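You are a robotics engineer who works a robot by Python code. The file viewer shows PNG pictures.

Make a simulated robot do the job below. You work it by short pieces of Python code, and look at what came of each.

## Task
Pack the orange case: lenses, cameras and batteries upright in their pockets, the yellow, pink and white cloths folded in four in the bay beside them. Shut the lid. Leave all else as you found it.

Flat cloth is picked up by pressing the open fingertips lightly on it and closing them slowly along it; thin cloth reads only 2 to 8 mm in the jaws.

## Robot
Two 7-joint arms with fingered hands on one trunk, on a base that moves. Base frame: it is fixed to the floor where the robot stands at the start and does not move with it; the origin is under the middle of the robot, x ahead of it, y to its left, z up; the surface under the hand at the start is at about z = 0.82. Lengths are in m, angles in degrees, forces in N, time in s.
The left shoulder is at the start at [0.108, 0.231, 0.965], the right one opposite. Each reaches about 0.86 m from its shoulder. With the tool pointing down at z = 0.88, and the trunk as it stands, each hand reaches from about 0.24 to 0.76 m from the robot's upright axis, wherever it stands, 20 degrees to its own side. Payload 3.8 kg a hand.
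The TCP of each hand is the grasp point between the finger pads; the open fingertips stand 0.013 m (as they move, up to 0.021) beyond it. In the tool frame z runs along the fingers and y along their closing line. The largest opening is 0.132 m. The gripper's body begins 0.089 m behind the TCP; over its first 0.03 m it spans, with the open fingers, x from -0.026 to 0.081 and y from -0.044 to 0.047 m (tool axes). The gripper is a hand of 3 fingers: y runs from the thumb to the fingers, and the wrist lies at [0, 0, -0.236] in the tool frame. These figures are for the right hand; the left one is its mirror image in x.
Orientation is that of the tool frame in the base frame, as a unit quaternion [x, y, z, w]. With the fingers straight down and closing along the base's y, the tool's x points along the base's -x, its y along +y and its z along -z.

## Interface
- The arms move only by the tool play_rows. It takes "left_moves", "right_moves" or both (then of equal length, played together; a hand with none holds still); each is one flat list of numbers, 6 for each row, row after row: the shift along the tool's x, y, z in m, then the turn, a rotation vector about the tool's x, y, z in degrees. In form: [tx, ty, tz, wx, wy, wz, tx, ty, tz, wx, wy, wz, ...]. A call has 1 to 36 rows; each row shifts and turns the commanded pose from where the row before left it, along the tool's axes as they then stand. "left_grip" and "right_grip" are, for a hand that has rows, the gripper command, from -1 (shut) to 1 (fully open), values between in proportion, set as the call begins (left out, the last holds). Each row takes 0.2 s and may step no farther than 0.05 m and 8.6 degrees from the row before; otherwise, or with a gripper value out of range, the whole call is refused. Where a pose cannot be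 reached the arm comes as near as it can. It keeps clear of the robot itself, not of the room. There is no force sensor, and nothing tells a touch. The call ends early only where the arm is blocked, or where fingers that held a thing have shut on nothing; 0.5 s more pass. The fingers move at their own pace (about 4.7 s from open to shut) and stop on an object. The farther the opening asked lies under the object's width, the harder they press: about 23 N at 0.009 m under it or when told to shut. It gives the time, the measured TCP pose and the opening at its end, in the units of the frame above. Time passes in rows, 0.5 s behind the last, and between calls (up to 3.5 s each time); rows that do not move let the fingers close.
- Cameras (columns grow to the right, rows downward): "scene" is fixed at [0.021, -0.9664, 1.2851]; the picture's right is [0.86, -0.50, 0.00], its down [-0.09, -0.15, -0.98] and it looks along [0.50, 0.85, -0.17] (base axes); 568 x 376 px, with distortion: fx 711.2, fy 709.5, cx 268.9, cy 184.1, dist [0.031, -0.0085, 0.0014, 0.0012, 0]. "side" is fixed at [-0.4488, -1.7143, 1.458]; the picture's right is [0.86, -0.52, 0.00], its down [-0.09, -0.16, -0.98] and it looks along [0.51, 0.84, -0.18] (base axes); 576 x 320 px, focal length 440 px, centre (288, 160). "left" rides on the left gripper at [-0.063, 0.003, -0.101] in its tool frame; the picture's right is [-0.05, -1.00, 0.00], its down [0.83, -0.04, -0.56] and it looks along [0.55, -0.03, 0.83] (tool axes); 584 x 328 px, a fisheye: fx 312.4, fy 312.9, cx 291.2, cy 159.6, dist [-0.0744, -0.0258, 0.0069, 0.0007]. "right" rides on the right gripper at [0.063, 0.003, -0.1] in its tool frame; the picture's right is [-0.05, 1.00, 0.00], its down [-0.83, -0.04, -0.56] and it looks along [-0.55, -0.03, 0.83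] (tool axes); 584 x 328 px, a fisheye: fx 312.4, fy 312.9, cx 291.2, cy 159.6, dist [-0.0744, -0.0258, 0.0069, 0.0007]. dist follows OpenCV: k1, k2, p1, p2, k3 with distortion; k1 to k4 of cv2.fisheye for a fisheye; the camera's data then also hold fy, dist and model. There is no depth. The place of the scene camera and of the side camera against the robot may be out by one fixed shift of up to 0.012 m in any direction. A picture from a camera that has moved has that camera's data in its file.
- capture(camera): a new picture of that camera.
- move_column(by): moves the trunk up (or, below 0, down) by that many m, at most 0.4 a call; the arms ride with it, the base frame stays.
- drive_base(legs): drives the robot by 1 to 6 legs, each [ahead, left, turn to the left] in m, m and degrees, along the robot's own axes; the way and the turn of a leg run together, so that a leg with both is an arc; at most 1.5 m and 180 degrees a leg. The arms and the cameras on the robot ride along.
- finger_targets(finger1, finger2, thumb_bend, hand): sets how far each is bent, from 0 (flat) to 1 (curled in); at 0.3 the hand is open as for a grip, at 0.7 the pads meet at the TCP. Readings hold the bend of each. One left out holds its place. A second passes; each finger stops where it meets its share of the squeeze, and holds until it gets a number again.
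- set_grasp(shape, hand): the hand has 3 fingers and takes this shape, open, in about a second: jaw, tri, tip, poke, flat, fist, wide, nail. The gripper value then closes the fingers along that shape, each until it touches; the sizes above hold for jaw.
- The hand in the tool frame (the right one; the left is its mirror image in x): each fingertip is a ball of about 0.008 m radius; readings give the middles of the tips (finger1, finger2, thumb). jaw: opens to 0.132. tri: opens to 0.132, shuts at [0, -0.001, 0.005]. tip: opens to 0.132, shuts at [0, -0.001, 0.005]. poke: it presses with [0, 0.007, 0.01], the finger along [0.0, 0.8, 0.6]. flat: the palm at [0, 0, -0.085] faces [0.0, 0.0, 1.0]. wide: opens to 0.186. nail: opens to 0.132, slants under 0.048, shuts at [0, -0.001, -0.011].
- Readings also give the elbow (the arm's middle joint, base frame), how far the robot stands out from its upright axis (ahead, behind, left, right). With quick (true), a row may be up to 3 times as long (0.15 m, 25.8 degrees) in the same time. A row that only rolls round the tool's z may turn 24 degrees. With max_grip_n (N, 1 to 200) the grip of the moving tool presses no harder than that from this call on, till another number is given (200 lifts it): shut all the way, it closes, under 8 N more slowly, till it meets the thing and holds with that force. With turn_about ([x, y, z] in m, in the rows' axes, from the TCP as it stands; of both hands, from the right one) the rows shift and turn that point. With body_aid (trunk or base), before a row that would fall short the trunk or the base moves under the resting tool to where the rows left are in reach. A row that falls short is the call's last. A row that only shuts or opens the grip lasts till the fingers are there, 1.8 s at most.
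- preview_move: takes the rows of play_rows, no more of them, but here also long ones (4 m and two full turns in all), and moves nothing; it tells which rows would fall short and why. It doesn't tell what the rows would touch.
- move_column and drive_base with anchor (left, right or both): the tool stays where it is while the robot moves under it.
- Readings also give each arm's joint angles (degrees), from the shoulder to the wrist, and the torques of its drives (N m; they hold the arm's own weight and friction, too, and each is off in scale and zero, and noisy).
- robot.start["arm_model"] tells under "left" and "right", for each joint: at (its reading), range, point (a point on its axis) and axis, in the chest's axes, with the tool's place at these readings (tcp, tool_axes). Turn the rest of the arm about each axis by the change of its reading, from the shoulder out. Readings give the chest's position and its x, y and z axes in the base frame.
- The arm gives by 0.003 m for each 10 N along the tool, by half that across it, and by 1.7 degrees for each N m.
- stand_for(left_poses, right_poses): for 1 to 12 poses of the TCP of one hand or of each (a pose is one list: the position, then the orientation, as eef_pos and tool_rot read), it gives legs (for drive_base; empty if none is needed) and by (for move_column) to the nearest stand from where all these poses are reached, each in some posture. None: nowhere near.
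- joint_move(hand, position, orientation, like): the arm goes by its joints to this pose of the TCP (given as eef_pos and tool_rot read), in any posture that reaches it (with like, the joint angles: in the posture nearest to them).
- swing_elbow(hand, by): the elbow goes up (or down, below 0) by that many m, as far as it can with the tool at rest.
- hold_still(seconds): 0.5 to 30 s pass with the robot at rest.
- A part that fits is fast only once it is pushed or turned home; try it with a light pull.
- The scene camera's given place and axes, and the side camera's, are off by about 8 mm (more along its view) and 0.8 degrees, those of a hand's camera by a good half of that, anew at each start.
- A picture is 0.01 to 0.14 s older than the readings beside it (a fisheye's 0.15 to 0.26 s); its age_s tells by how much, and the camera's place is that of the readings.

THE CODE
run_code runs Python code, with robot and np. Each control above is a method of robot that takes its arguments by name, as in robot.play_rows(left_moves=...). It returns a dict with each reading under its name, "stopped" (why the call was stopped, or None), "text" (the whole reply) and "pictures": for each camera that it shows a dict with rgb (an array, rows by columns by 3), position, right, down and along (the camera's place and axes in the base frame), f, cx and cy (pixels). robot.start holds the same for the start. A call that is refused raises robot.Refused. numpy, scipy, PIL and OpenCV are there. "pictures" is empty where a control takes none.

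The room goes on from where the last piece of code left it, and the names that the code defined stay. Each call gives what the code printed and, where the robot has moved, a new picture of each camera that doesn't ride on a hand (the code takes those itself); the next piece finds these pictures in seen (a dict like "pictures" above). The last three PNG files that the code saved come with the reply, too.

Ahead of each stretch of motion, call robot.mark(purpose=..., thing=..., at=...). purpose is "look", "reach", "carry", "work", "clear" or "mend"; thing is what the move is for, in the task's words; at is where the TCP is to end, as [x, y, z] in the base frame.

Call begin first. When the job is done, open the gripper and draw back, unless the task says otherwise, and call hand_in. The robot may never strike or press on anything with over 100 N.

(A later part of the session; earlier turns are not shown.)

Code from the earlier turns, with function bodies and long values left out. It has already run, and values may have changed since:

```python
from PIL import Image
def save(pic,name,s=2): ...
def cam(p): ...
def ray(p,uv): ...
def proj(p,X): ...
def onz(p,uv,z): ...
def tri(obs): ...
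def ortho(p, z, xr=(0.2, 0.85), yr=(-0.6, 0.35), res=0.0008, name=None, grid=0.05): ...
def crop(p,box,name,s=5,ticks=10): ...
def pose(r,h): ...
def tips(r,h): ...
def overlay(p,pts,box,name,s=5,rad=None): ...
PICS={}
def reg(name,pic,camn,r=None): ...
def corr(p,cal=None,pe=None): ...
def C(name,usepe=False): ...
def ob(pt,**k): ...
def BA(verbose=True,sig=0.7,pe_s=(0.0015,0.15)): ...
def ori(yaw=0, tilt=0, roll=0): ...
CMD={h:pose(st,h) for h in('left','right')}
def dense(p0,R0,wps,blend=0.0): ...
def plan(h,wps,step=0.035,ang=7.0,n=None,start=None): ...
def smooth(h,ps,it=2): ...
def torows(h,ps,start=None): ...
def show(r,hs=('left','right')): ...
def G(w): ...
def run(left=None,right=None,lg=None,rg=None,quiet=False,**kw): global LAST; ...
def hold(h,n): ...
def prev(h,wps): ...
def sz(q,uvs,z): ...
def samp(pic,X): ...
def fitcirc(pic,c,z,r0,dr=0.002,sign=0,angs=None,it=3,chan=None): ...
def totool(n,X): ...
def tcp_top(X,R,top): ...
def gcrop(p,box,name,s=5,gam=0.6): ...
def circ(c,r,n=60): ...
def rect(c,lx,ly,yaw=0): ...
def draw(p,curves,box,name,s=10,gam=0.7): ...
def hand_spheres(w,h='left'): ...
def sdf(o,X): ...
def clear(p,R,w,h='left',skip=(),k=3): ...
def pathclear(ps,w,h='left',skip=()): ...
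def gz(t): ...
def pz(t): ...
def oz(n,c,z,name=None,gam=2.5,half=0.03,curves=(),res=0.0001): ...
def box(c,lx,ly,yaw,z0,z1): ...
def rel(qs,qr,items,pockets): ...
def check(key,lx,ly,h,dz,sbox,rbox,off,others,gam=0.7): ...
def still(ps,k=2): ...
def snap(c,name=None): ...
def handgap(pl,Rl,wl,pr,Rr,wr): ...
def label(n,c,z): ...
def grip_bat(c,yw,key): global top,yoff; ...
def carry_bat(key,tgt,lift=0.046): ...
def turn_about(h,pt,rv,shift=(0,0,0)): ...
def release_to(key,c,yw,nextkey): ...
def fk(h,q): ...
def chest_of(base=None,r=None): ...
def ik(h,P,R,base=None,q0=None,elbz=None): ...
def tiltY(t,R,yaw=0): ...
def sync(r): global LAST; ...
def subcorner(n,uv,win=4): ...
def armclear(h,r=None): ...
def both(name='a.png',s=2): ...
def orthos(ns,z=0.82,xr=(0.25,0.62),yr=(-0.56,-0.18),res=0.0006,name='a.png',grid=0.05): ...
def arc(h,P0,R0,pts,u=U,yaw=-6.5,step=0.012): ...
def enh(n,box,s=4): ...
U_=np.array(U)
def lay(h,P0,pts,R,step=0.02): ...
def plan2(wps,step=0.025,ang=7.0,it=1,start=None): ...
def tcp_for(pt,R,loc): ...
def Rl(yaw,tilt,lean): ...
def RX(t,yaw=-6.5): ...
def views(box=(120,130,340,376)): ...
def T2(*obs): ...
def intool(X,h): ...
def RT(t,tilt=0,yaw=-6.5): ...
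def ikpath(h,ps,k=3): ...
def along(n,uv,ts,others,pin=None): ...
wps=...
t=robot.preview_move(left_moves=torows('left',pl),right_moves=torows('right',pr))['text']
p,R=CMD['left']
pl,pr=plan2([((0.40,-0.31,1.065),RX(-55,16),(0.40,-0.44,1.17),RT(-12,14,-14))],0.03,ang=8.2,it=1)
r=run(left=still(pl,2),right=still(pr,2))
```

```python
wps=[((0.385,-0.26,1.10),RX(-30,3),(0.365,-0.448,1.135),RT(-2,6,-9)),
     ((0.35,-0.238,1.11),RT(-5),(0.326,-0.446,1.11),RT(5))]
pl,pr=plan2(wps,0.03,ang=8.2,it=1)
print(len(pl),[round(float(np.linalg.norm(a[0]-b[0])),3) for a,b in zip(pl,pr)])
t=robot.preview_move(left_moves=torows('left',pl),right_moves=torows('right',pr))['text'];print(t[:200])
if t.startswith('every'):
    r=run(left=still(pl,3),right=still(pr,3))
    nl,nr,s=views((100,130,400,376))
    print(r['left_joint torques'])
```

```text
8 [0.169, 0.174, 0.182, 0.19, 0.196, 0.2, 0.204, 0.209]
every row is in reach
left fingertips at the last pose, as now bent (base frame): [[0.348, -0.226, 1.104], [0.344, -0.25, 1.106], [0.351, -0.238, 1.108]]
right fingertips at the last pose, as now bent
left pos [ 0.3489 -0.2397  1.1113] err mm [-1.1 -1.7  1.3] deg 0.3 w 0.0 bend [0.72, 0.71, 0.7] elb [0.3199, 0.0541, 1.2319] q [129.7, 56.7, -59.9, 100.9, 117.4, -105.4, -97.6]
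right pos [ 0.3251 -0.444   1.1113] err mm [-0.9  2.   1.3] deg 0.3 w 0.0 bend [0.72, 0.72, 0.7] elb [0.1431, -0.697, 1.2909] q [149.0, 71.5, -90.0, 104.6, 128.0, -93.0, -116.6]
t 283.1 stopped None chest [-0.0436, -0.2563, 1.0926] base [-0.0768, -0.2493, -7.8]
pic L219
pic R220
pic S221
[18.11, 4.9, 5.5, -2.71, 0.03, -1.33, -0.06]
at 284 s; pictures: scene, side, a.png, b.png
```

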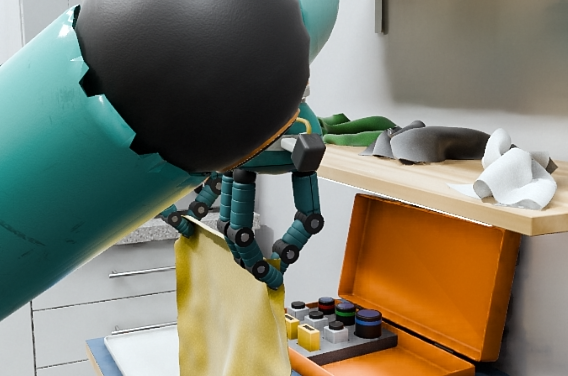

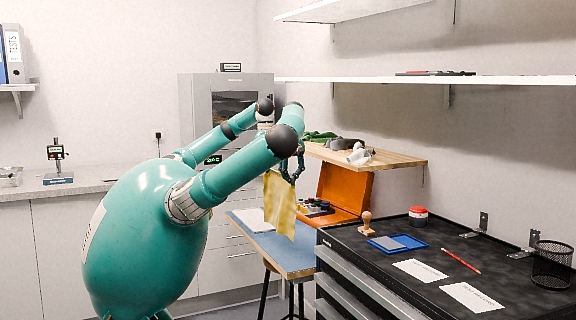

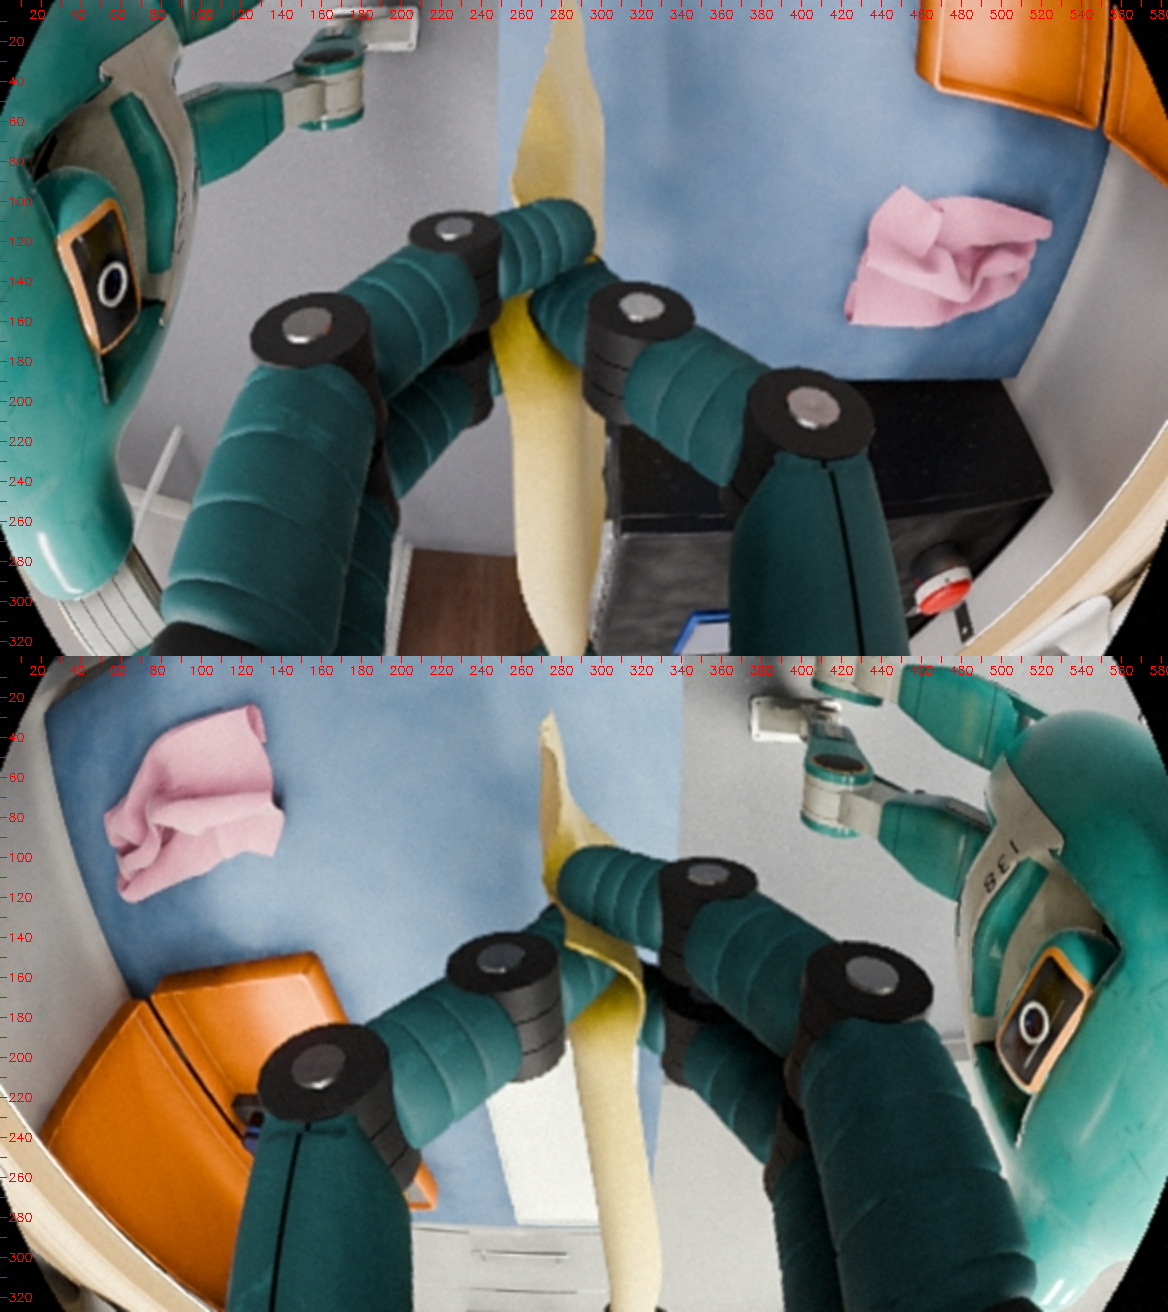

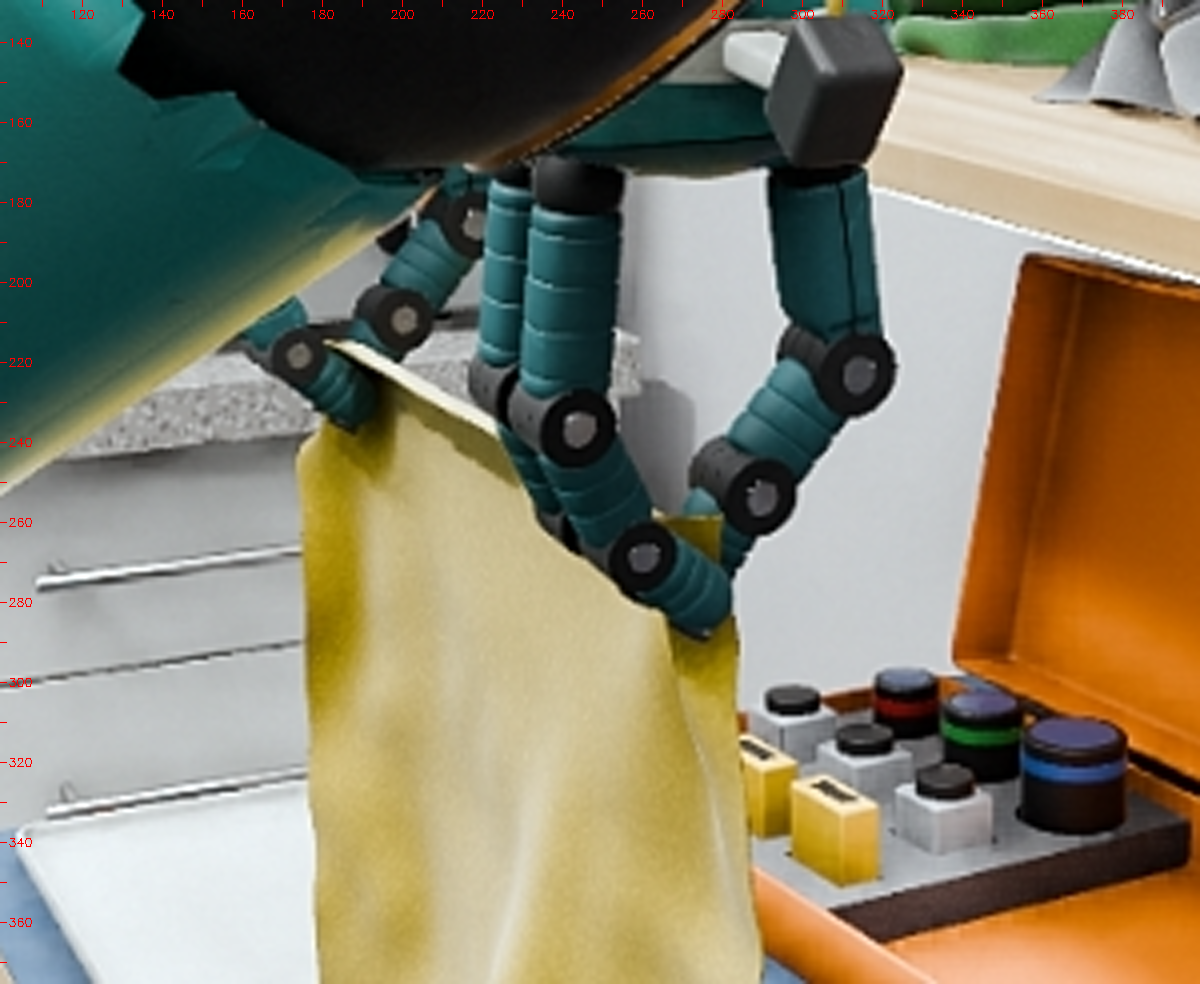

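```python
d=snap('side'); Image.fromarray(crop(PICS[d],(245,155,325,255),None,10)).save('a.png')
def onplane(n,uv,P,nrm):
    o,dd=ray(C(n),uv); return o+dd[0]*((np.array(P)-o)@nrm)/(dd[0]@nrm)
for uv in [(265,221),(293,241)]: print(onplane(d,uv,[0.337,-0.342,1.0],U_).round(3))
print(T2((d,(293,241)),('R220',(275,28))))
```

```text
pic D222
[ 0.353 -0.206  0.888]
[ 0.323 -0.468  0.895]
[ 0.3475 -0.4295  0.8775] [0.0008, 0.0008]
[ 0.3475 -0.4295  0.8775]
at 285 s; pictures: a.png
```

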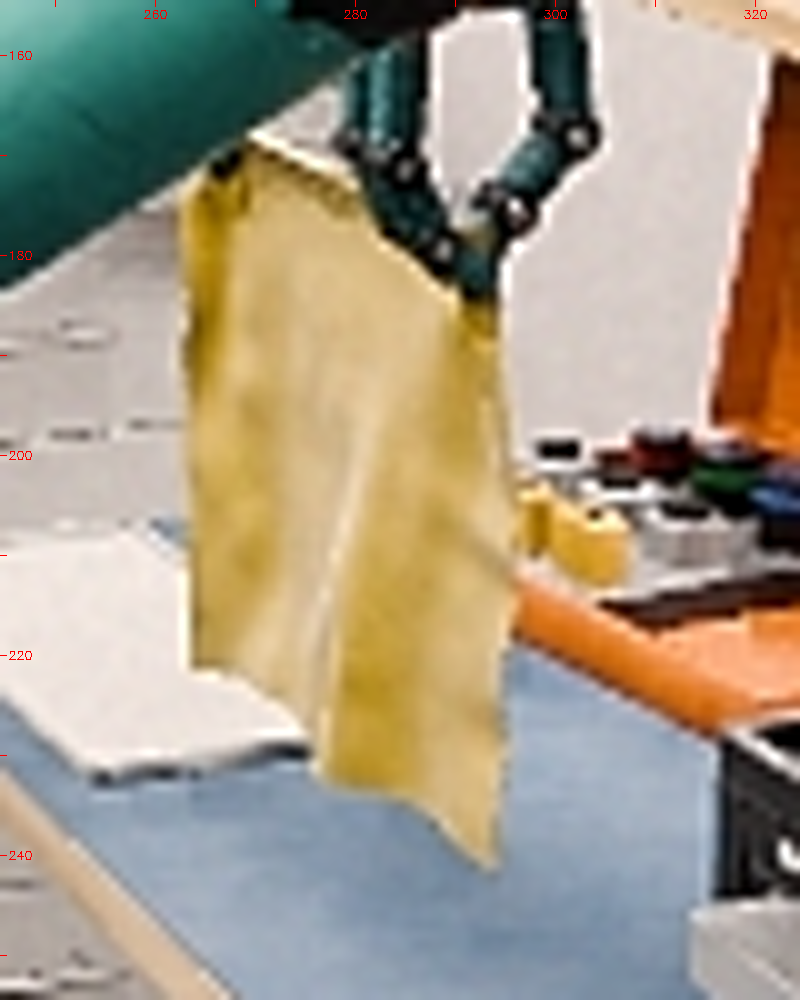

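```python
robot.mark(purpose='work',thing='yellow cloth',at=[0.517,-0.26,0.935])
PL0=np.array([0.3497,-0.2405,0]);PR0=np.array([0.3266,-0.4435,0])
def pair(pts,dl=(0,0,0),dr=(0,0,0)):
    return [(PL0-U_*s+[0,0,z]+dl,RT(-3,t),PR0-U_*s+[0,0,z+0.0015]+dr,RT(3,t)) for s,z,t in pts]
pl,pr=plan2(pair([(-0.005,1.065,0),(0.03,1.035,4),(0.10,0.982,12),(0.17,0.935,20)]),0.022,it=2)
print(len(pl),pathclear(pl,0,'left'),pathclear(pr,0,'right'))
t=robot.preview_move(left_moves=torows('left',pl),right_moves=torows('right',pr))['text'];print(t[:200])
if t.startswith('every'):
    r=run(left=still(pl,2),right=still(pr,2))
    nl,nr=both('a.png')
    orthos([nl,nr],z=0.820,xr=(0.32,0.58),yr=(-0.53,-0.19),res=0.0005,name='b.png')
```

```text
12 [('shelf', 71.8), ('wallF', 87.9), ('wallR', 88.6), ('table', 101.0)] [('chest', 60.3), ('shelf', 70.8), ('stamp', 96.2), ('table', 102.5)]
every row is in reach
left fingertips at the last pose, as now bent (base frame): [[0.519, -0.248, 0.929], [0.514, -0.272, 0.929], [0.52, -0.26, 0.933]]
right fingertips at the last pose, as now bent 
left pos [ 0.5179 -0.2603  0.9354] err mm [-0.7 -0.6  0.4] deg 0.2 w 0.0 bend [0.71, 0.71, 0.7] elb [0.346, 0.0451, 1.1479] q [115.2, 52.1, -75.0, 96.2, 80.3, -81.7, -108.4]
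right pos [ 0.4945 -0.4618  0.9378] err mm [-1.   0.9  1.3] deg 0.6 w 0.0 bend [0.72, 0.72, 0.7] elb [0.2119, -0.6771, 1.2191] q [130.9, 61.9, -100.0, 99.2, 93.2, -64.4, -116.9]
t 287.6 stopped None chest [-0.0435, -0.256, 1.0915] base [-0.0768, -0.2493, -7.8]
pic L223
pic R224
at 288 s; pictures: scene, side, a.png, b.png
```

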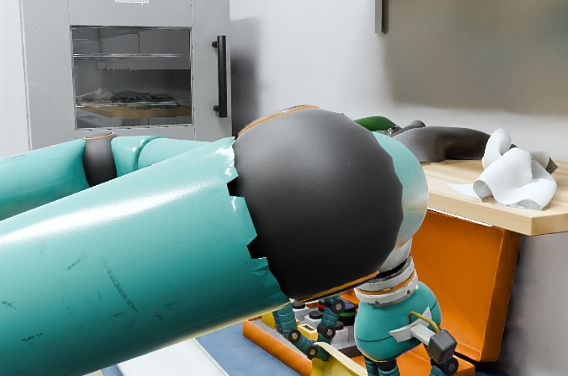

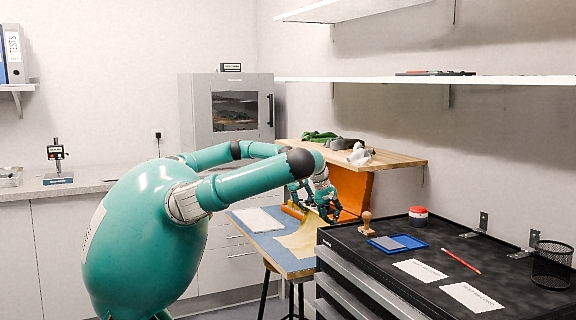

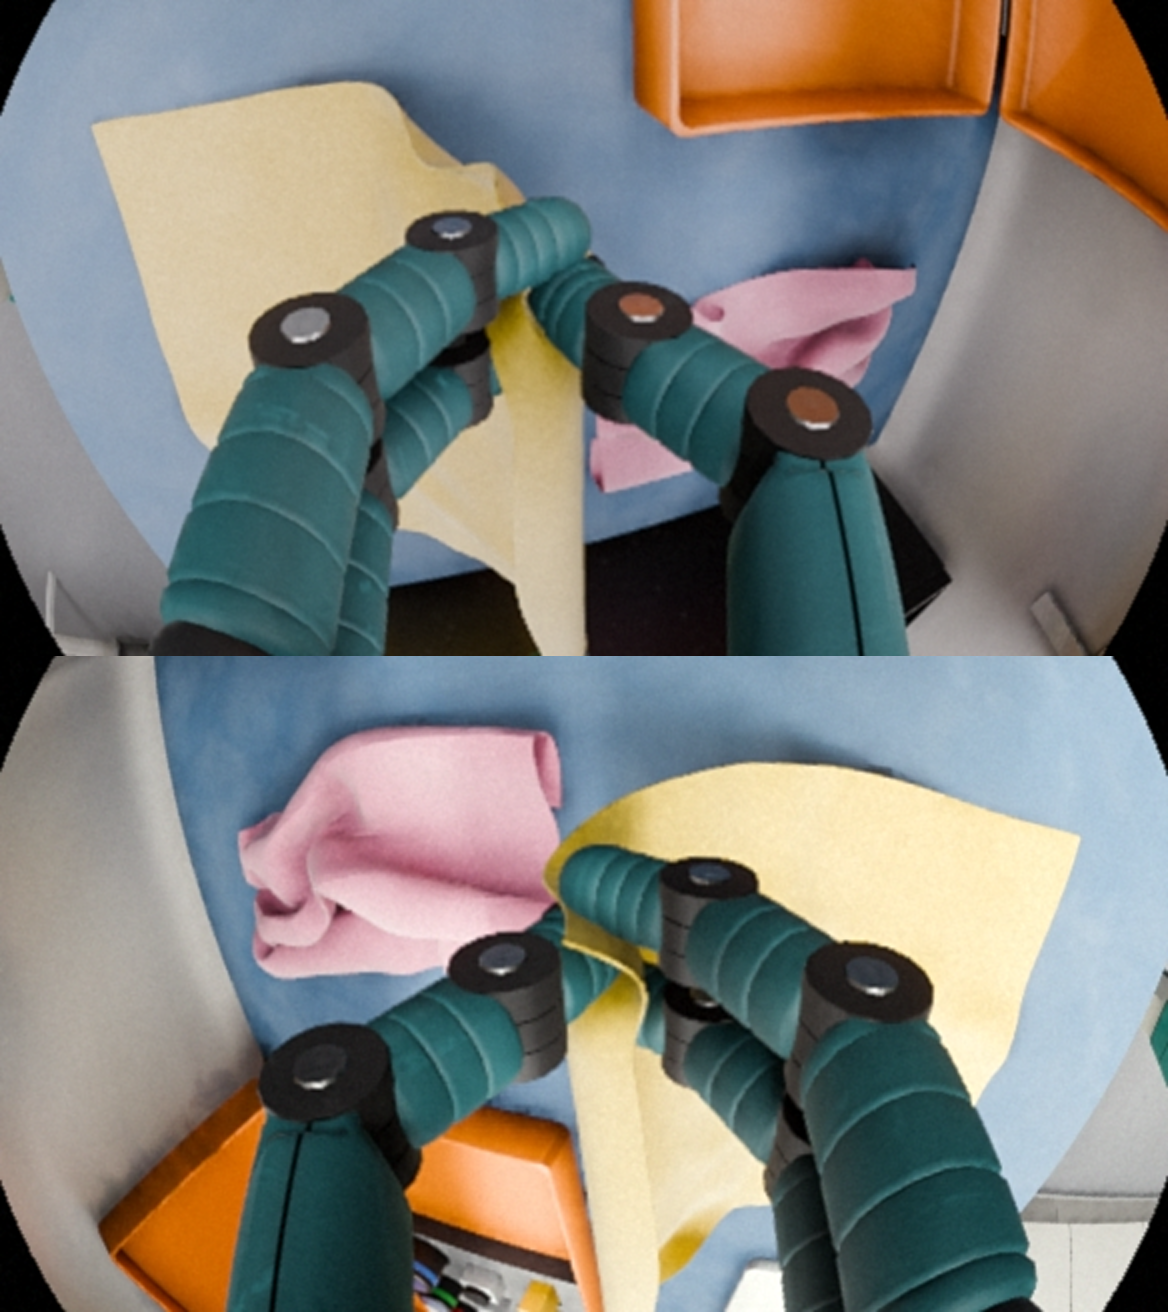

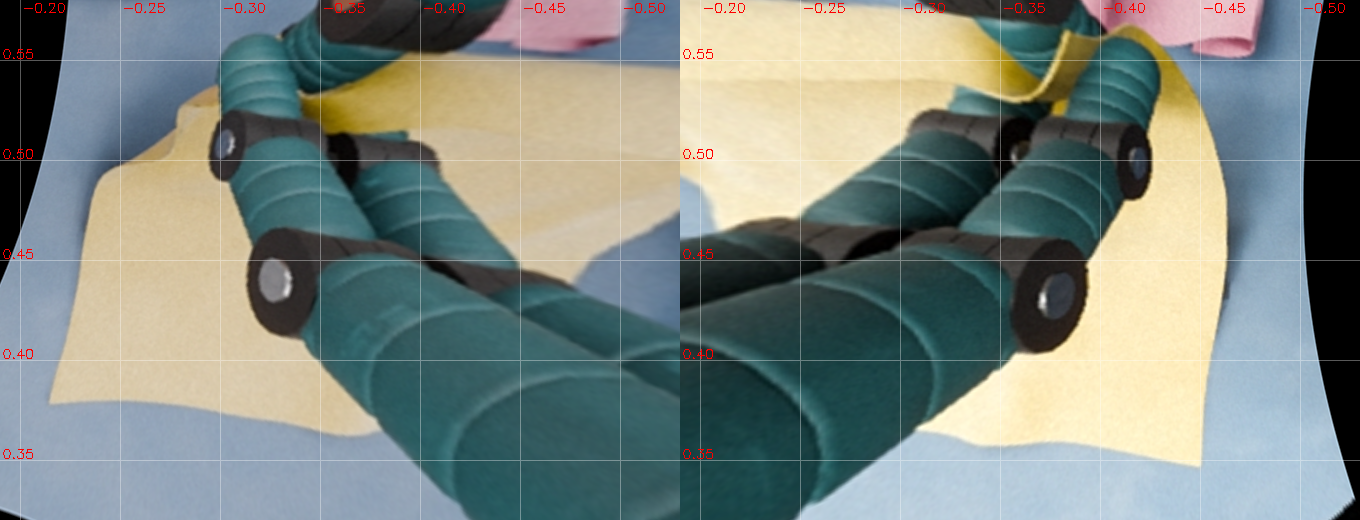

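```python
robot.mark(purpose='work',thing='yellow cloth',at=[0.397,-0.234,0.842])
EL=np.array([0.397,-0.235,0]);ER=np.array([0.3705,-0.4365,0])
def pair2(pts,EL,ER,yaw=-7.5):
    u=np.array([np.cos(np.radians(yaw)),np.sin(np.radians(yaw)),0])
    return [(EL+u*s+[0,0,z],RT(-2,t,yaw),ER+u*s+[0,0,z+0.0015],RT(2,t,yaw)) for s,z,t in pts]
pl,pr=plan2(pair2([(0.10,0.924,22),(0.065,0.908,24),(0.03,0.88,27),(0.008,0.855,30),(0.0,0.842,30)],EL,ER),0.016,it=1)
print(len(pl),pathclear(pl,0,'left'),pathclear(pr,0,'right'))
t=robot.preview_move(left_moves=torows('left',pl),right_moves=torows('right',pr))['text'];print(t[:300])
if t.startswith('every'):
    r=run(left=still(pl,2),right=still(pr,2))
    nl,nr=both('a.png')
    orthos([nl,nr],z=0.821,xr=(0.31,0.55),yr=(-0.51,-0.17),res=0.0005,name='b.png')
```

```text
11 [('table', 7.3), ('tray', 66.1), ('shelf', 86.4), ('wallF', 90.9)] [('table', 8.8), ('chest', 37.5), ('shelf', 87.0), ('stamp', 107.1)]
every row is in reach
left fingertips at the last pose, as now bent (base frame): [[0.398, -0.224, 0.835], [0.393, -0.247, 0.835], [0.399, -0.236, 0.84]]
right fingertips at the last pose, as now bent (base frame): [[0.371, -0.449, 0.839], [0.372, -0.425, 0.838], [0.374, -0.438, 0.843]]
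left pos [ 0.396  -0.2352  0.8421] err mm [-1.  -0.2  0.1] deg 0.2 w 0.0 bend [0.72, 0.71, 0.7] elb [0.34, 0.0759, 1.0991] q [104.7, 55.1, -82.5, 131.1, 53.3, -85.0, -76.7]
right pos [ 0.3705 -0.4369  0.8437] err mm [ 0.  -0.4  0.2] deg 0.3 w 0.0 bend [0.72, 0.72, 0.7] elb [0.2143, -0.6901, 1.19] q [124.6, 62.7, -107.7, 134.5, 54.0, -66.7, -70.8]
t 290.9 stopped None chest [-0.0435, -0.2563, 1.0934] base [-0.0768, -0.2493, -7.8]
pic L225
pic R226
at 291 s; pictures: scene, side, a.png, b.png
```

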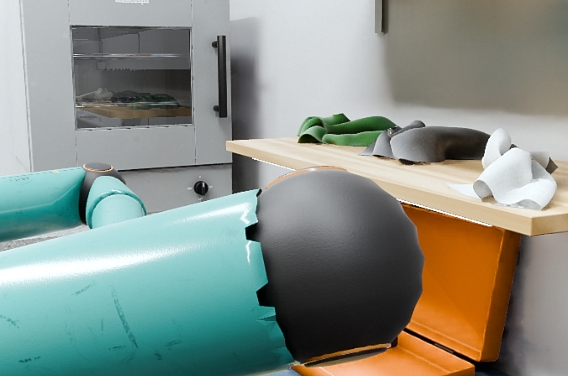

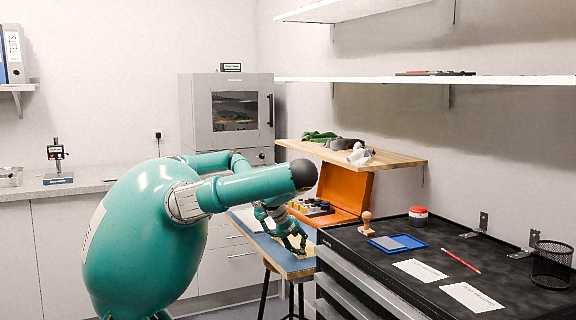

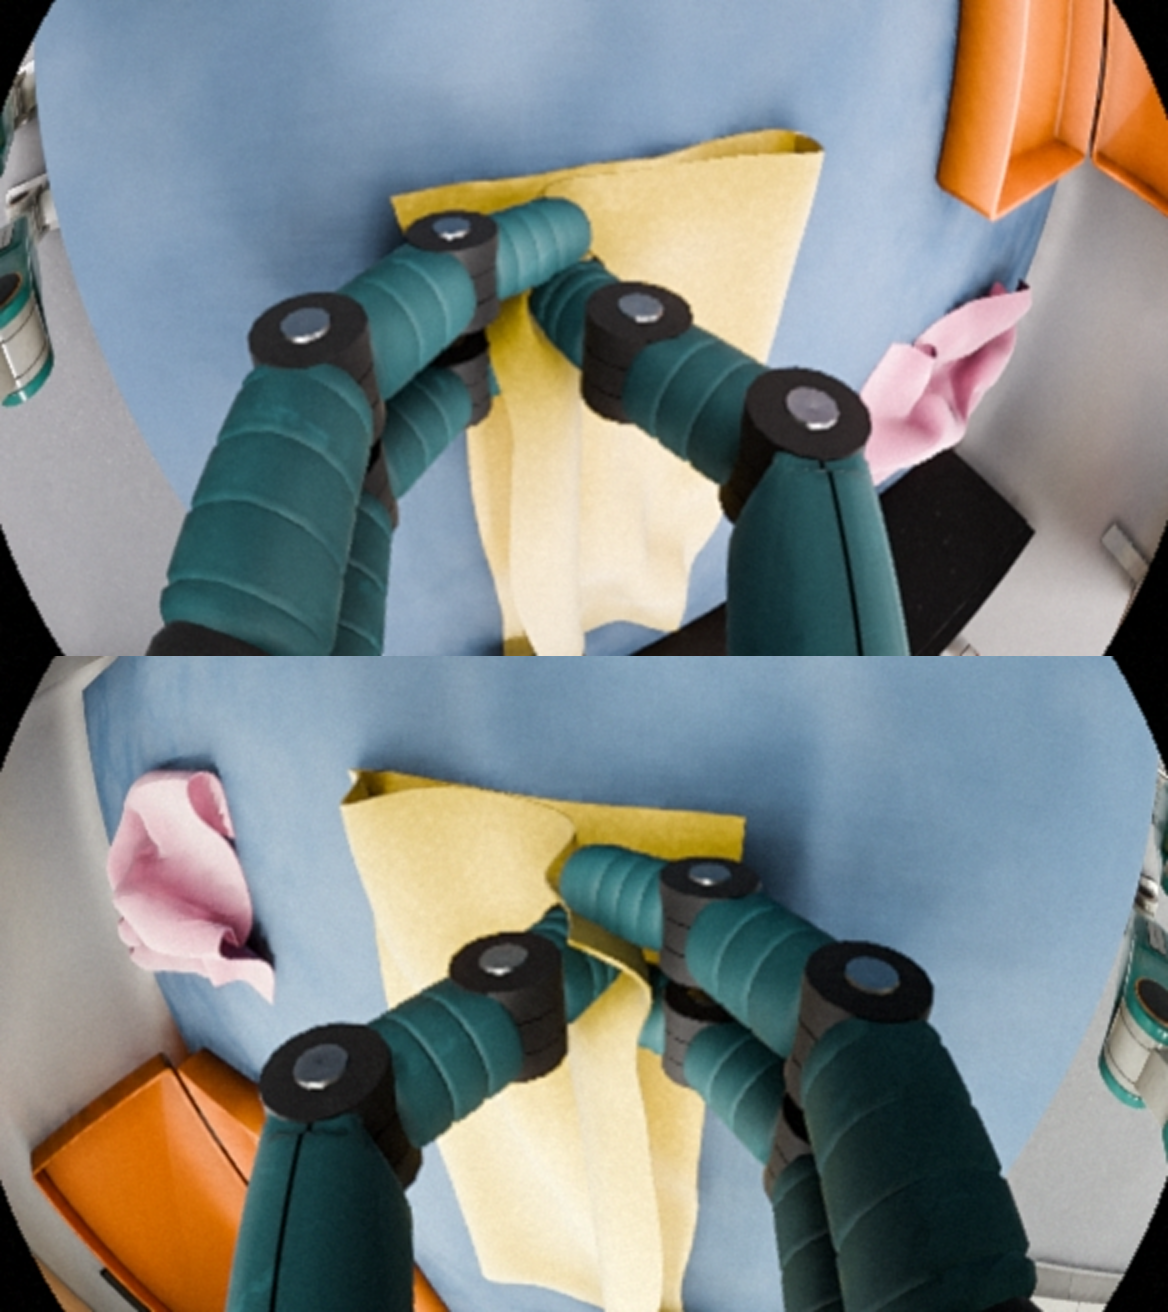

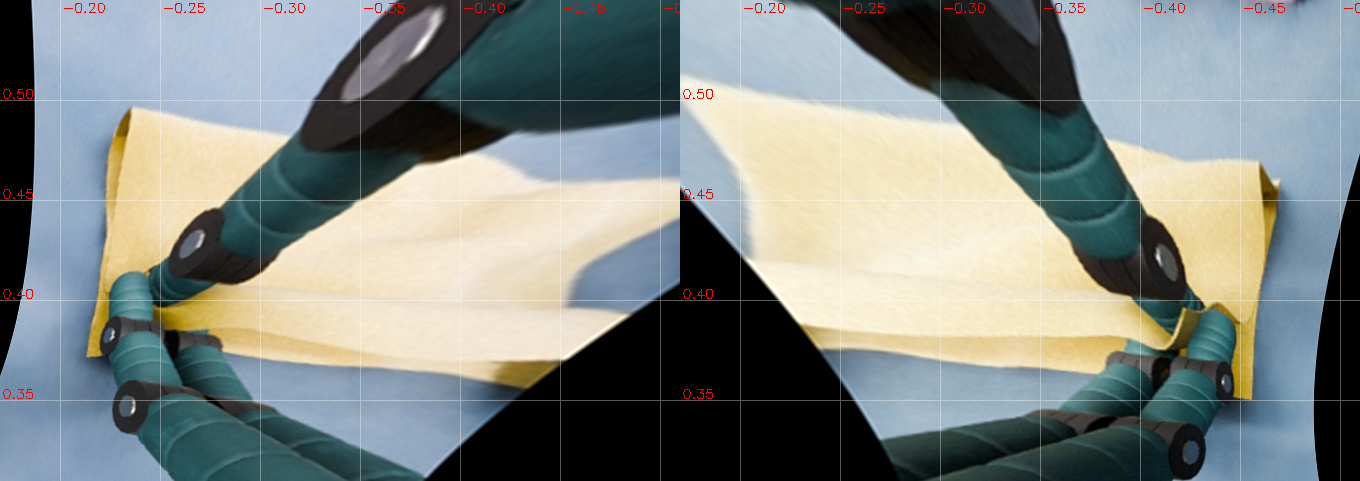

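```python
robot.mark(purpose='clear',thing='yellow cloth',at=[0.39,-0.235,0.89])
pl,pr=plan2(pair2([(-0.001,0.844,30)],EL,ER)*1+[w+(0.004,) for w in pair2([(-0.006,0.850,30)],EL,ER)]+[w+(0.012,) for w in pair2([(-0.028,0.858,26)],EL,ER)]+pair2([(-0.015,0.895,10)],EL,ER),0.016,it=1)
pl=hold('left',1)+pl;pr=hold('right',1)+pr
print(len(pl),pathclear(pl,0.022,'left'),pathclear(pr,0.022,'right'))
t=robot.preview_move(left_moves=torows('left',pl),right_moves=torows('right',pr))['text'];print(t[:200])
if t.startswith('every'):
    r=run(left=still(pl,2),right=still(pr,2),lg=G(0.024),rg=G(0.024))
    nl,nr=both('a.png')
    orthos([nl,nr],z=0.821,xr=(0.31,0.55),yr=(-0.51,-0.17),res=0.0005,name='b.png')
```

```text
9 [('table', 1.8), ('tray', 65.5), ('wallF', 159.8), ('wallR', 162.8)] [('table', 3.3), ('chest', 57.9), ('stamp', 175.6), ('shelf', 191.2)]
every row is in reach
left fingertips at the last pose, as now bent (base frame): [[0.381, -0.221, 0.888], [0.376, -0.245, 0.889], [0.383, -0.234, 0.892]]
right fingertips at the last pose, as now ben
left pos [ 0.3813 -0.2337  0.8955] err mm [-0.8 -0.7  0.5] deg 0.1 w 0.0253 bend [0.63, 0.63, 0.62] elb [0.337, 0.0789, 1.1391] q [111.5, 57.7, -74.5, 119.9, 86.3, -84.9, -92.2]
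right pos [ 0.3554 -0.4346  0.897 ] err mm [-0.2 -0.1  0.5] deg 0.4 w 0.026 bend [0.63, 0.63, 0.62] elb [0.1949, -0.6928, 1.2261] q [132.3, 65.9, -102.0, 122.9, 93.8, -66.5, -97.7]
t 293.9 stopped None chest [-0.0435, -0.2561, 1.0925] base [-0.0768, -0.2493, -7.8]
pic L227
pic R228
at 294 s; pictures: scene, side, a.png, b.png
```

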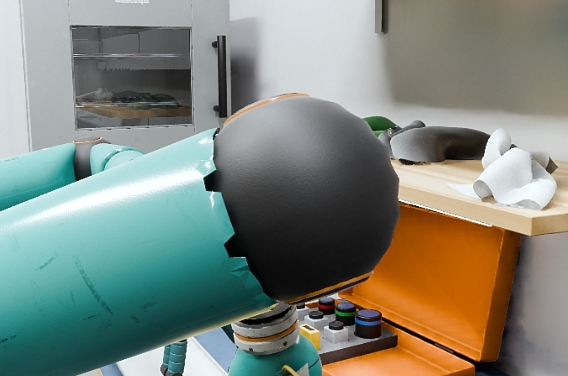

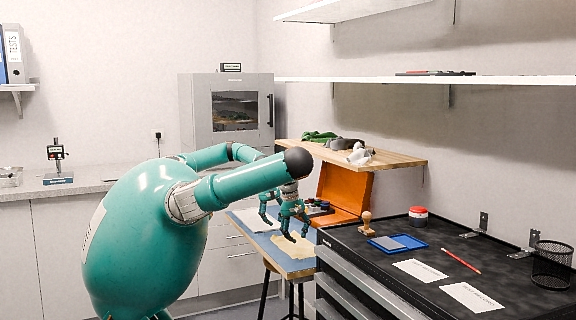

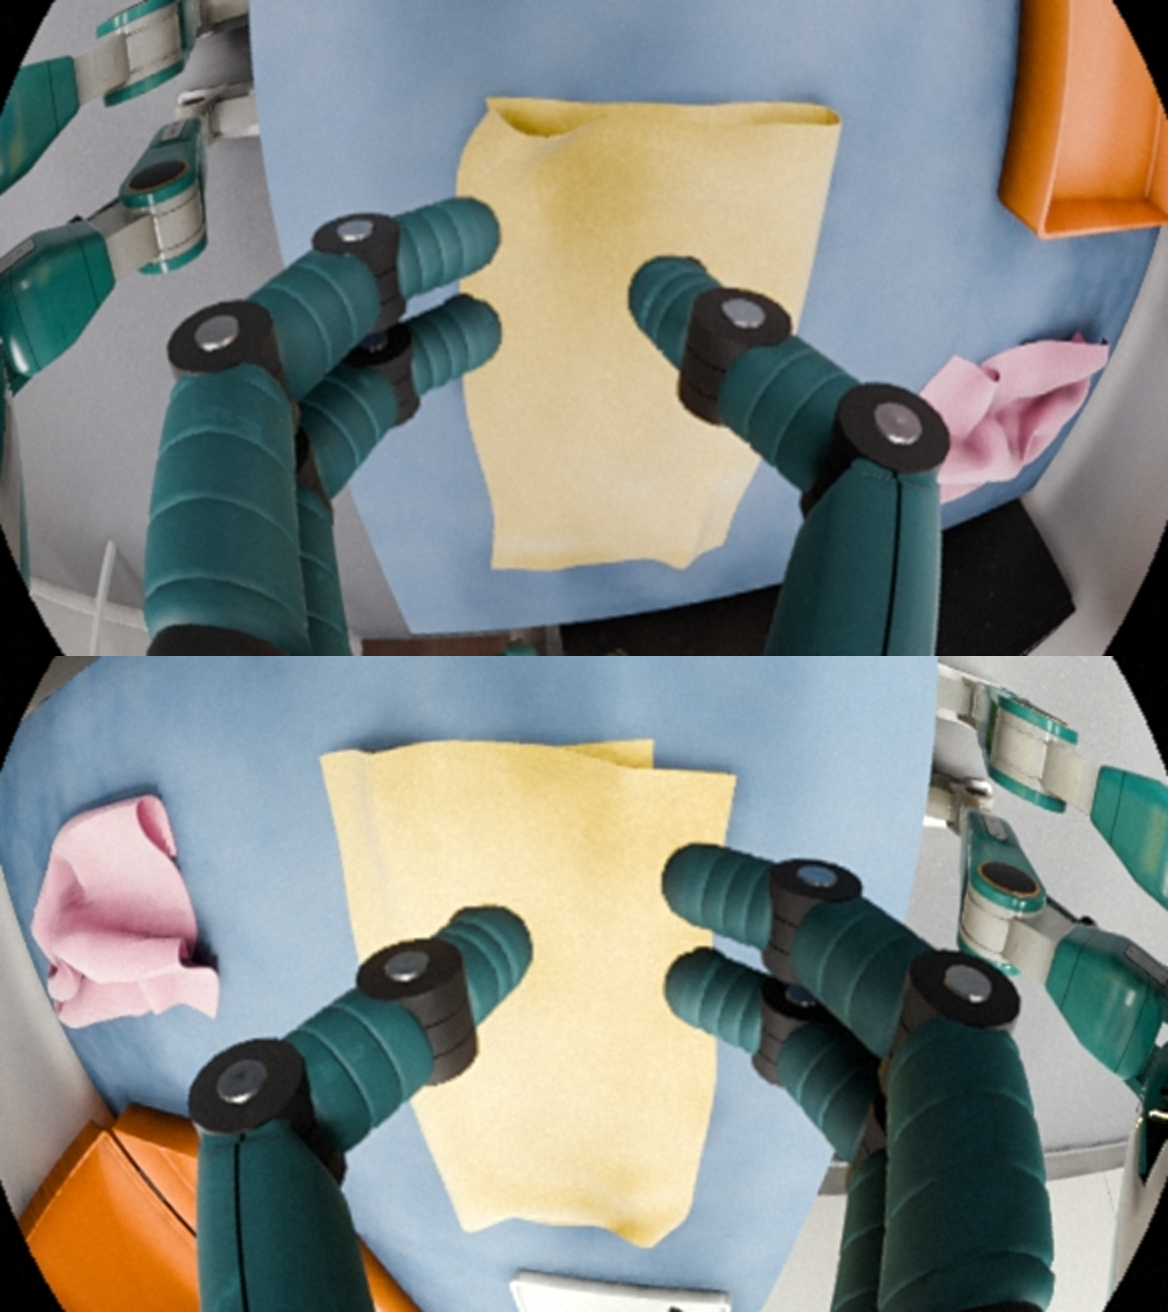

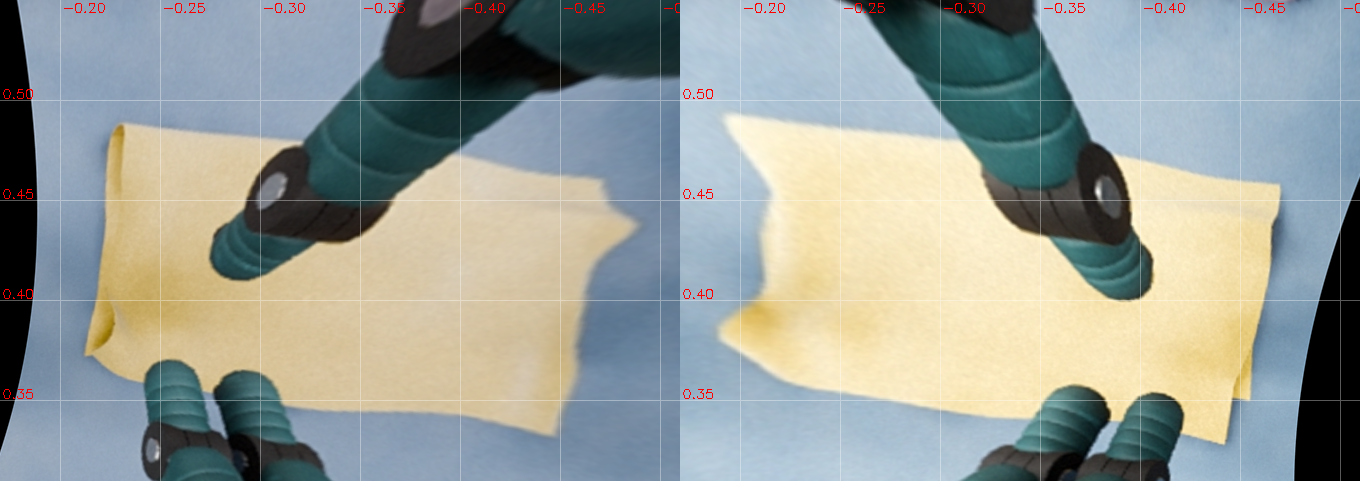

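```python
P=np.array([0.426,-0.245,0.832])
for yw in (-6.5,0,173.5):
    pl=plan('left',[(P+[0,0,0.02],ori(yw)),(P,ori(yw))],ang=8)
    print(yw,ikpath('left',pl,50),robot.preview_move(left_moves=torows('left',pl))['text'][:260])
for Pb,t in [((0.76,-0.187,0.94),60),((0.76,-0.187,0.94),50),((0.66,-0.187,0.845),30),((0.52,-0.2,1.05),35)]:
    for yw in (90,270):
        R=tiltY(t,ori(yw),0); print(Pb,t,yw,ik('left',Pb,R,q0=[110,55,-75,90,80,-60,-100 if yw==90 else 80]),clear(Pb,R,0,'left',k=2))
```

```text
-6.5 [(12, [134, 48, -114, 112, 90, -56, -172], 43.2, [0.334, 0.005, 1.221])] left hand would fall short: row 10, 11, 12 (row 10: joint 7 at its end (1 is at the shoulder); short by 0.004 m and 6.0 degrees; another posture of the arm reaches the last pose; with body_aid the robot looks for a place from which the rows are in reach)
left 
0 [(11, [123, 50, -101, 108, 90, -67, -172], 32.7, [0.345, 0.026, 1.176])] left hand would fall short: row 10, 11 (row 10: joint 7 at its end (1 is at the shoulder); short by 0.005 m and 7.0 degrees; another posture of the arm reaches the last pose; with body_aid the robot looks for a place from which the rows are in reach)
left fing
173.5 [(12, [106, 49, -77, 99, 89, -85, -16], 0.0, [0.35, 0.043, 1.097])] every row is in reach
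left fingertips at the last pose, as now bent (base frame): [[0.411, -0.264, 0.827], [0.435, -0.266, 0.827], [0.428, -0.223, 0.828]]
(0.76, -0.187, 0.94) 60 90 (array([ 111.,   47.,  -88.,   69.,   38.,  -52., -100.]), 0.0, array([0.353, 0.027, 1.112])) [('shelf', 33.1), ('lidbot', 66.9)]
(0.76, -0.187, 0.94) 60 270 (array([111.,  47., -88.,  69.,  38., -52.,  80.]), 0.0, array([0.353, 0.027, 1.112])) [('shelf', 33.1), ('lidR', 66.6)]
(0.76, -0.187, 0.94) 50 90 (array([ 114.,   45.,  -88.,   60.,   57.,  -52., -115.]), 0.0, array([0.355, 0.008, 1.127])) [('shelf', -3.7), ('lidtop', 60.2)]
(0.76, -0.187, 0.94) 50 270 (array([114.,  45., -88.,  60.,  57., -52.,  65.]), 0.0, array([0.355, 0.008, 1.127])) [('shelf', -3.7), ('lidtop', 64.9)]
(0.66, -0.187, 0.845) 30 90 (array([ 109.,   49.,  -87.,   73.,   69.,  -63., -115.]), 0.0, array([0.351, 0.036, 1.108])) [('wallF', 3.0), ('table', 10.7)]
(0.66, -0.187, 0.845) 30 270 (array([109.,  49., -87.,  73.,  69., -63.,  65.]), 0.0, array([0.351, 0.036, 1.108])) [('wallF', -1.7), ('table', 11.5)]
(0.52, -0.2, 1.05) 35 90 (array([128.,  63., -78., 108.,  77., -87., -99.]), 0.0, array([0.312, 0.089, 1.218])) [('shelf', 34.3), ('wallF', 189.4)]
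(0.52, -0.2, 1.05) 35 270 (array([128.,  63., -78., 108.,  77., -87.,  81.]), 0.0, array([0.312, 0.089, 1.218])) [('shelf', 37.8), ('wallF', 190.4)]
at 294 s; pictures: scene, side
```

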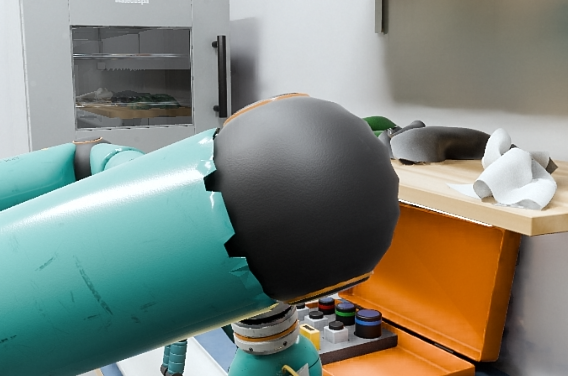

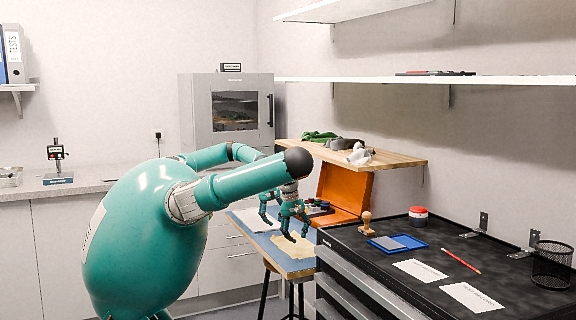

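```python
robot.mark(purpose='reach',thing='yellow cloth',at=[0.399,-0.441,0.831])
Rs=Rl(173.5,0,0.5)
pr=smooth('right',plan('right',[((0.34,-0.49,0.97),RT(0,5),0.035),((0.33,-0.60,1.03),RT(0,0),0.035)]),1)
pl=smooth('left',plan('left',[((0.39,-0.30,0.89),Rl(120,6,0)),((0.399,-0.441,0.858),Rs)],ang=8.3),1)
N=max(len(pl),len(pr)); pr=pr+[pr[-1]]*(N-len(pr))
print(len(pl),pathclear(pl,0.044,'left'),pathclear(pr,0.024,'right'),min(handgap(a[0],a[1],0.044,b[0],b[1],0.024) for a,b in zip(pl,pr)))
t=robot.preview_move(left_moves=torows('left',pl),right_moves=torows('right',pr))['text'];print(t[:200])
if t.startswith('every'):
    r=run(left=still(pl,2),right=still(pr,2),lg=G(0.044))
    nl,nr=both('a.png')
    orthos([nl],z=0.8205,xr=(0.30,0.48),yr=(-0.52,-0.36),res=0.00025,name='b.png',grid=0.02)
```

```text
12 [('table', 26.7), ('chest', 61.6), ('tray', 99.4), ('shelf', 111.3)] [('chest', 30.2), ('stamp', 83.2), ('table', 86.9), ('shelf', 156.1)] 0.08335712660259416
every row is in reach
left fingertips at the last pose, as now bent (base frame): [[0.384, -0.46, 0.853], [0.408, -0.463, 0.853], [0.401, -0.419, 0.854]]
right fingertips at the last pose, as now bent
left pos [ 0.3988 -0.4415  0.8583] err mm [-0.2 -0.5  0.3] deg 0.2 w 0.0435 bend [0.57, 0.57, 0.57] elb [0.3339, -0.152, 1.111] q [118.3, 16.1, -79.1, 66.7, 93.5, -87.1, -13.2]
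right pos [ 0.33   -0.5999  1.0311] err mm [0.  0.1 1.1] deg 0.5 w 0.026 bend [0.63, 0.63, 0.62] elb [0.083, -0.766, 1.2391] q [141.5, 89.4, -97.9, 109.2, 114.9, -93.2, -134.6]
t 296.9 stopped None chest [-0.043, -0.256, 1.0917] base [-0.0767, -0.2493, -7.8]
pic L229
pic R230
at 297 s; pictures: scene, side, a.png, b.png
```

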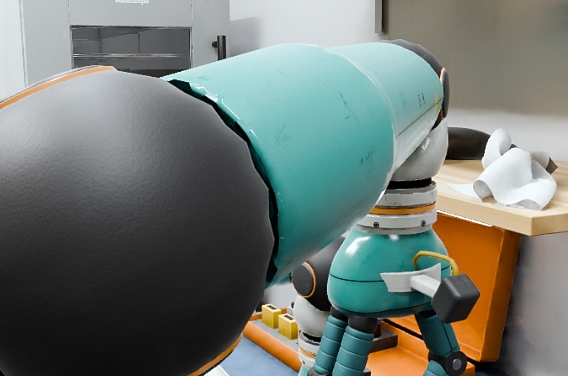

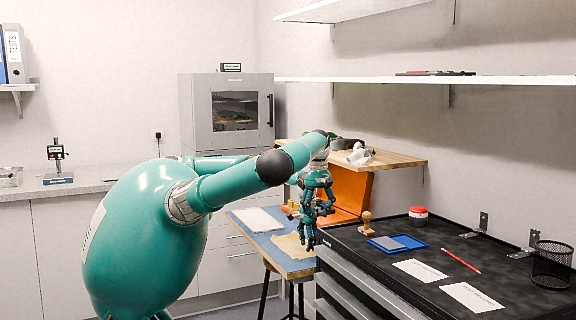

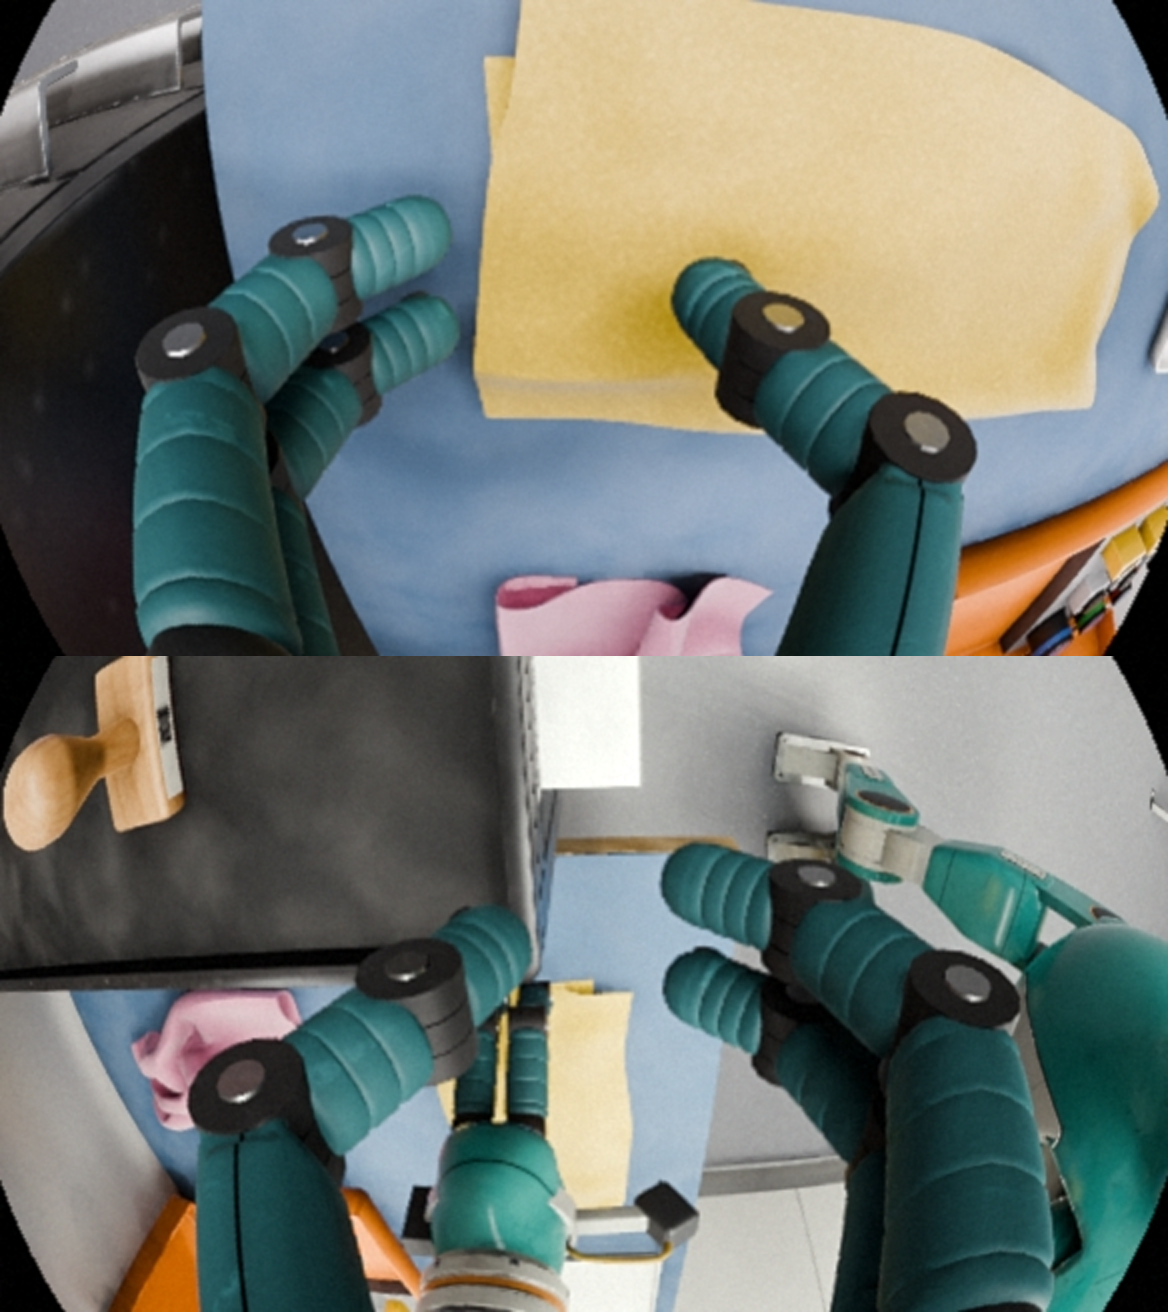

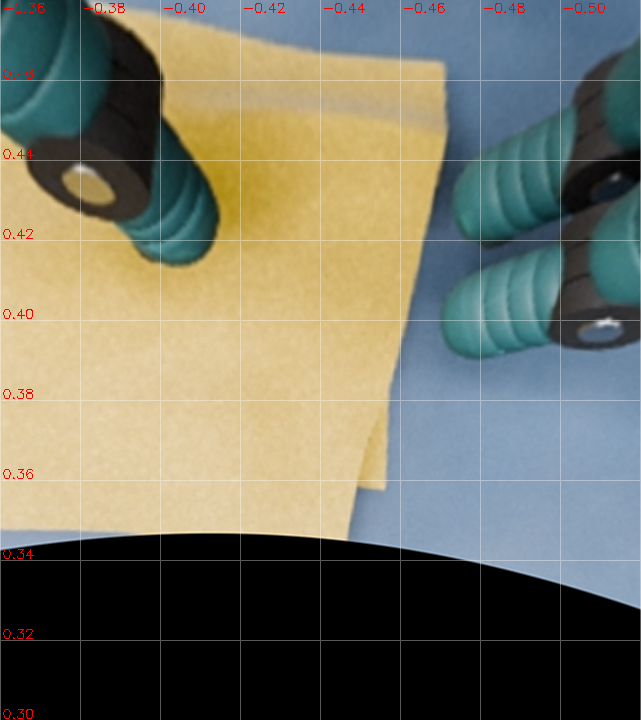

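```python
Rt=Rl(173.5,0,-6); th=np.array([0,-0.0255,0.004]); ey=ori(173.5).apply([0,1,0])
t0=np.array([0.4035,-0.4205,0.8262]); t1=t0-ey*0.014
p0=tcp_for(t0,Rt,th);p1=tcp_for(t1,Rt,th)
pl=plan('left',[(p0+[0,0,0.008],Rt,0.012),(p0,Rt,0.005),(p1,Rt,0.005)])
r=run(left=still(pl,2),lg=G(0.035))
print(tips(r,'left').round(4))
nl=snap('left'); Image.fromarray(crop(PICS[nl],(0,0,584,328),None,2)).save('a.png')
orthos([nl],z=0.8205,xr=(0.33,0.48),yr=(-0.50,-0.36),res=0.0002,name='b.png',grid=0.02)
```

```text
left pos [ 0.4015 -0.4324  0.8344] err mm [-0.8 -1.   1.6] deg 0.3 w 0.034 bend [0.59, 0.6, 0.6] elb [0.3459, -0.117, 1.0951] q [113.7, 21.6, -79.2, 74.0, 91.9, -79.6, -12.5]
t 299.2 stopped None chest [-0.0438, -0.2563, 1.0929] base [-0.0768, -0.2493, -7.8]
[[ 0.3864 -0.4564  0.8319]
 [ 0.4094 -0.4594  0.8324]
 [ 0.404  -0.4071  0.8276]]
pic L231
at 299 s; pictures: scene, side, a.png, b.png
```

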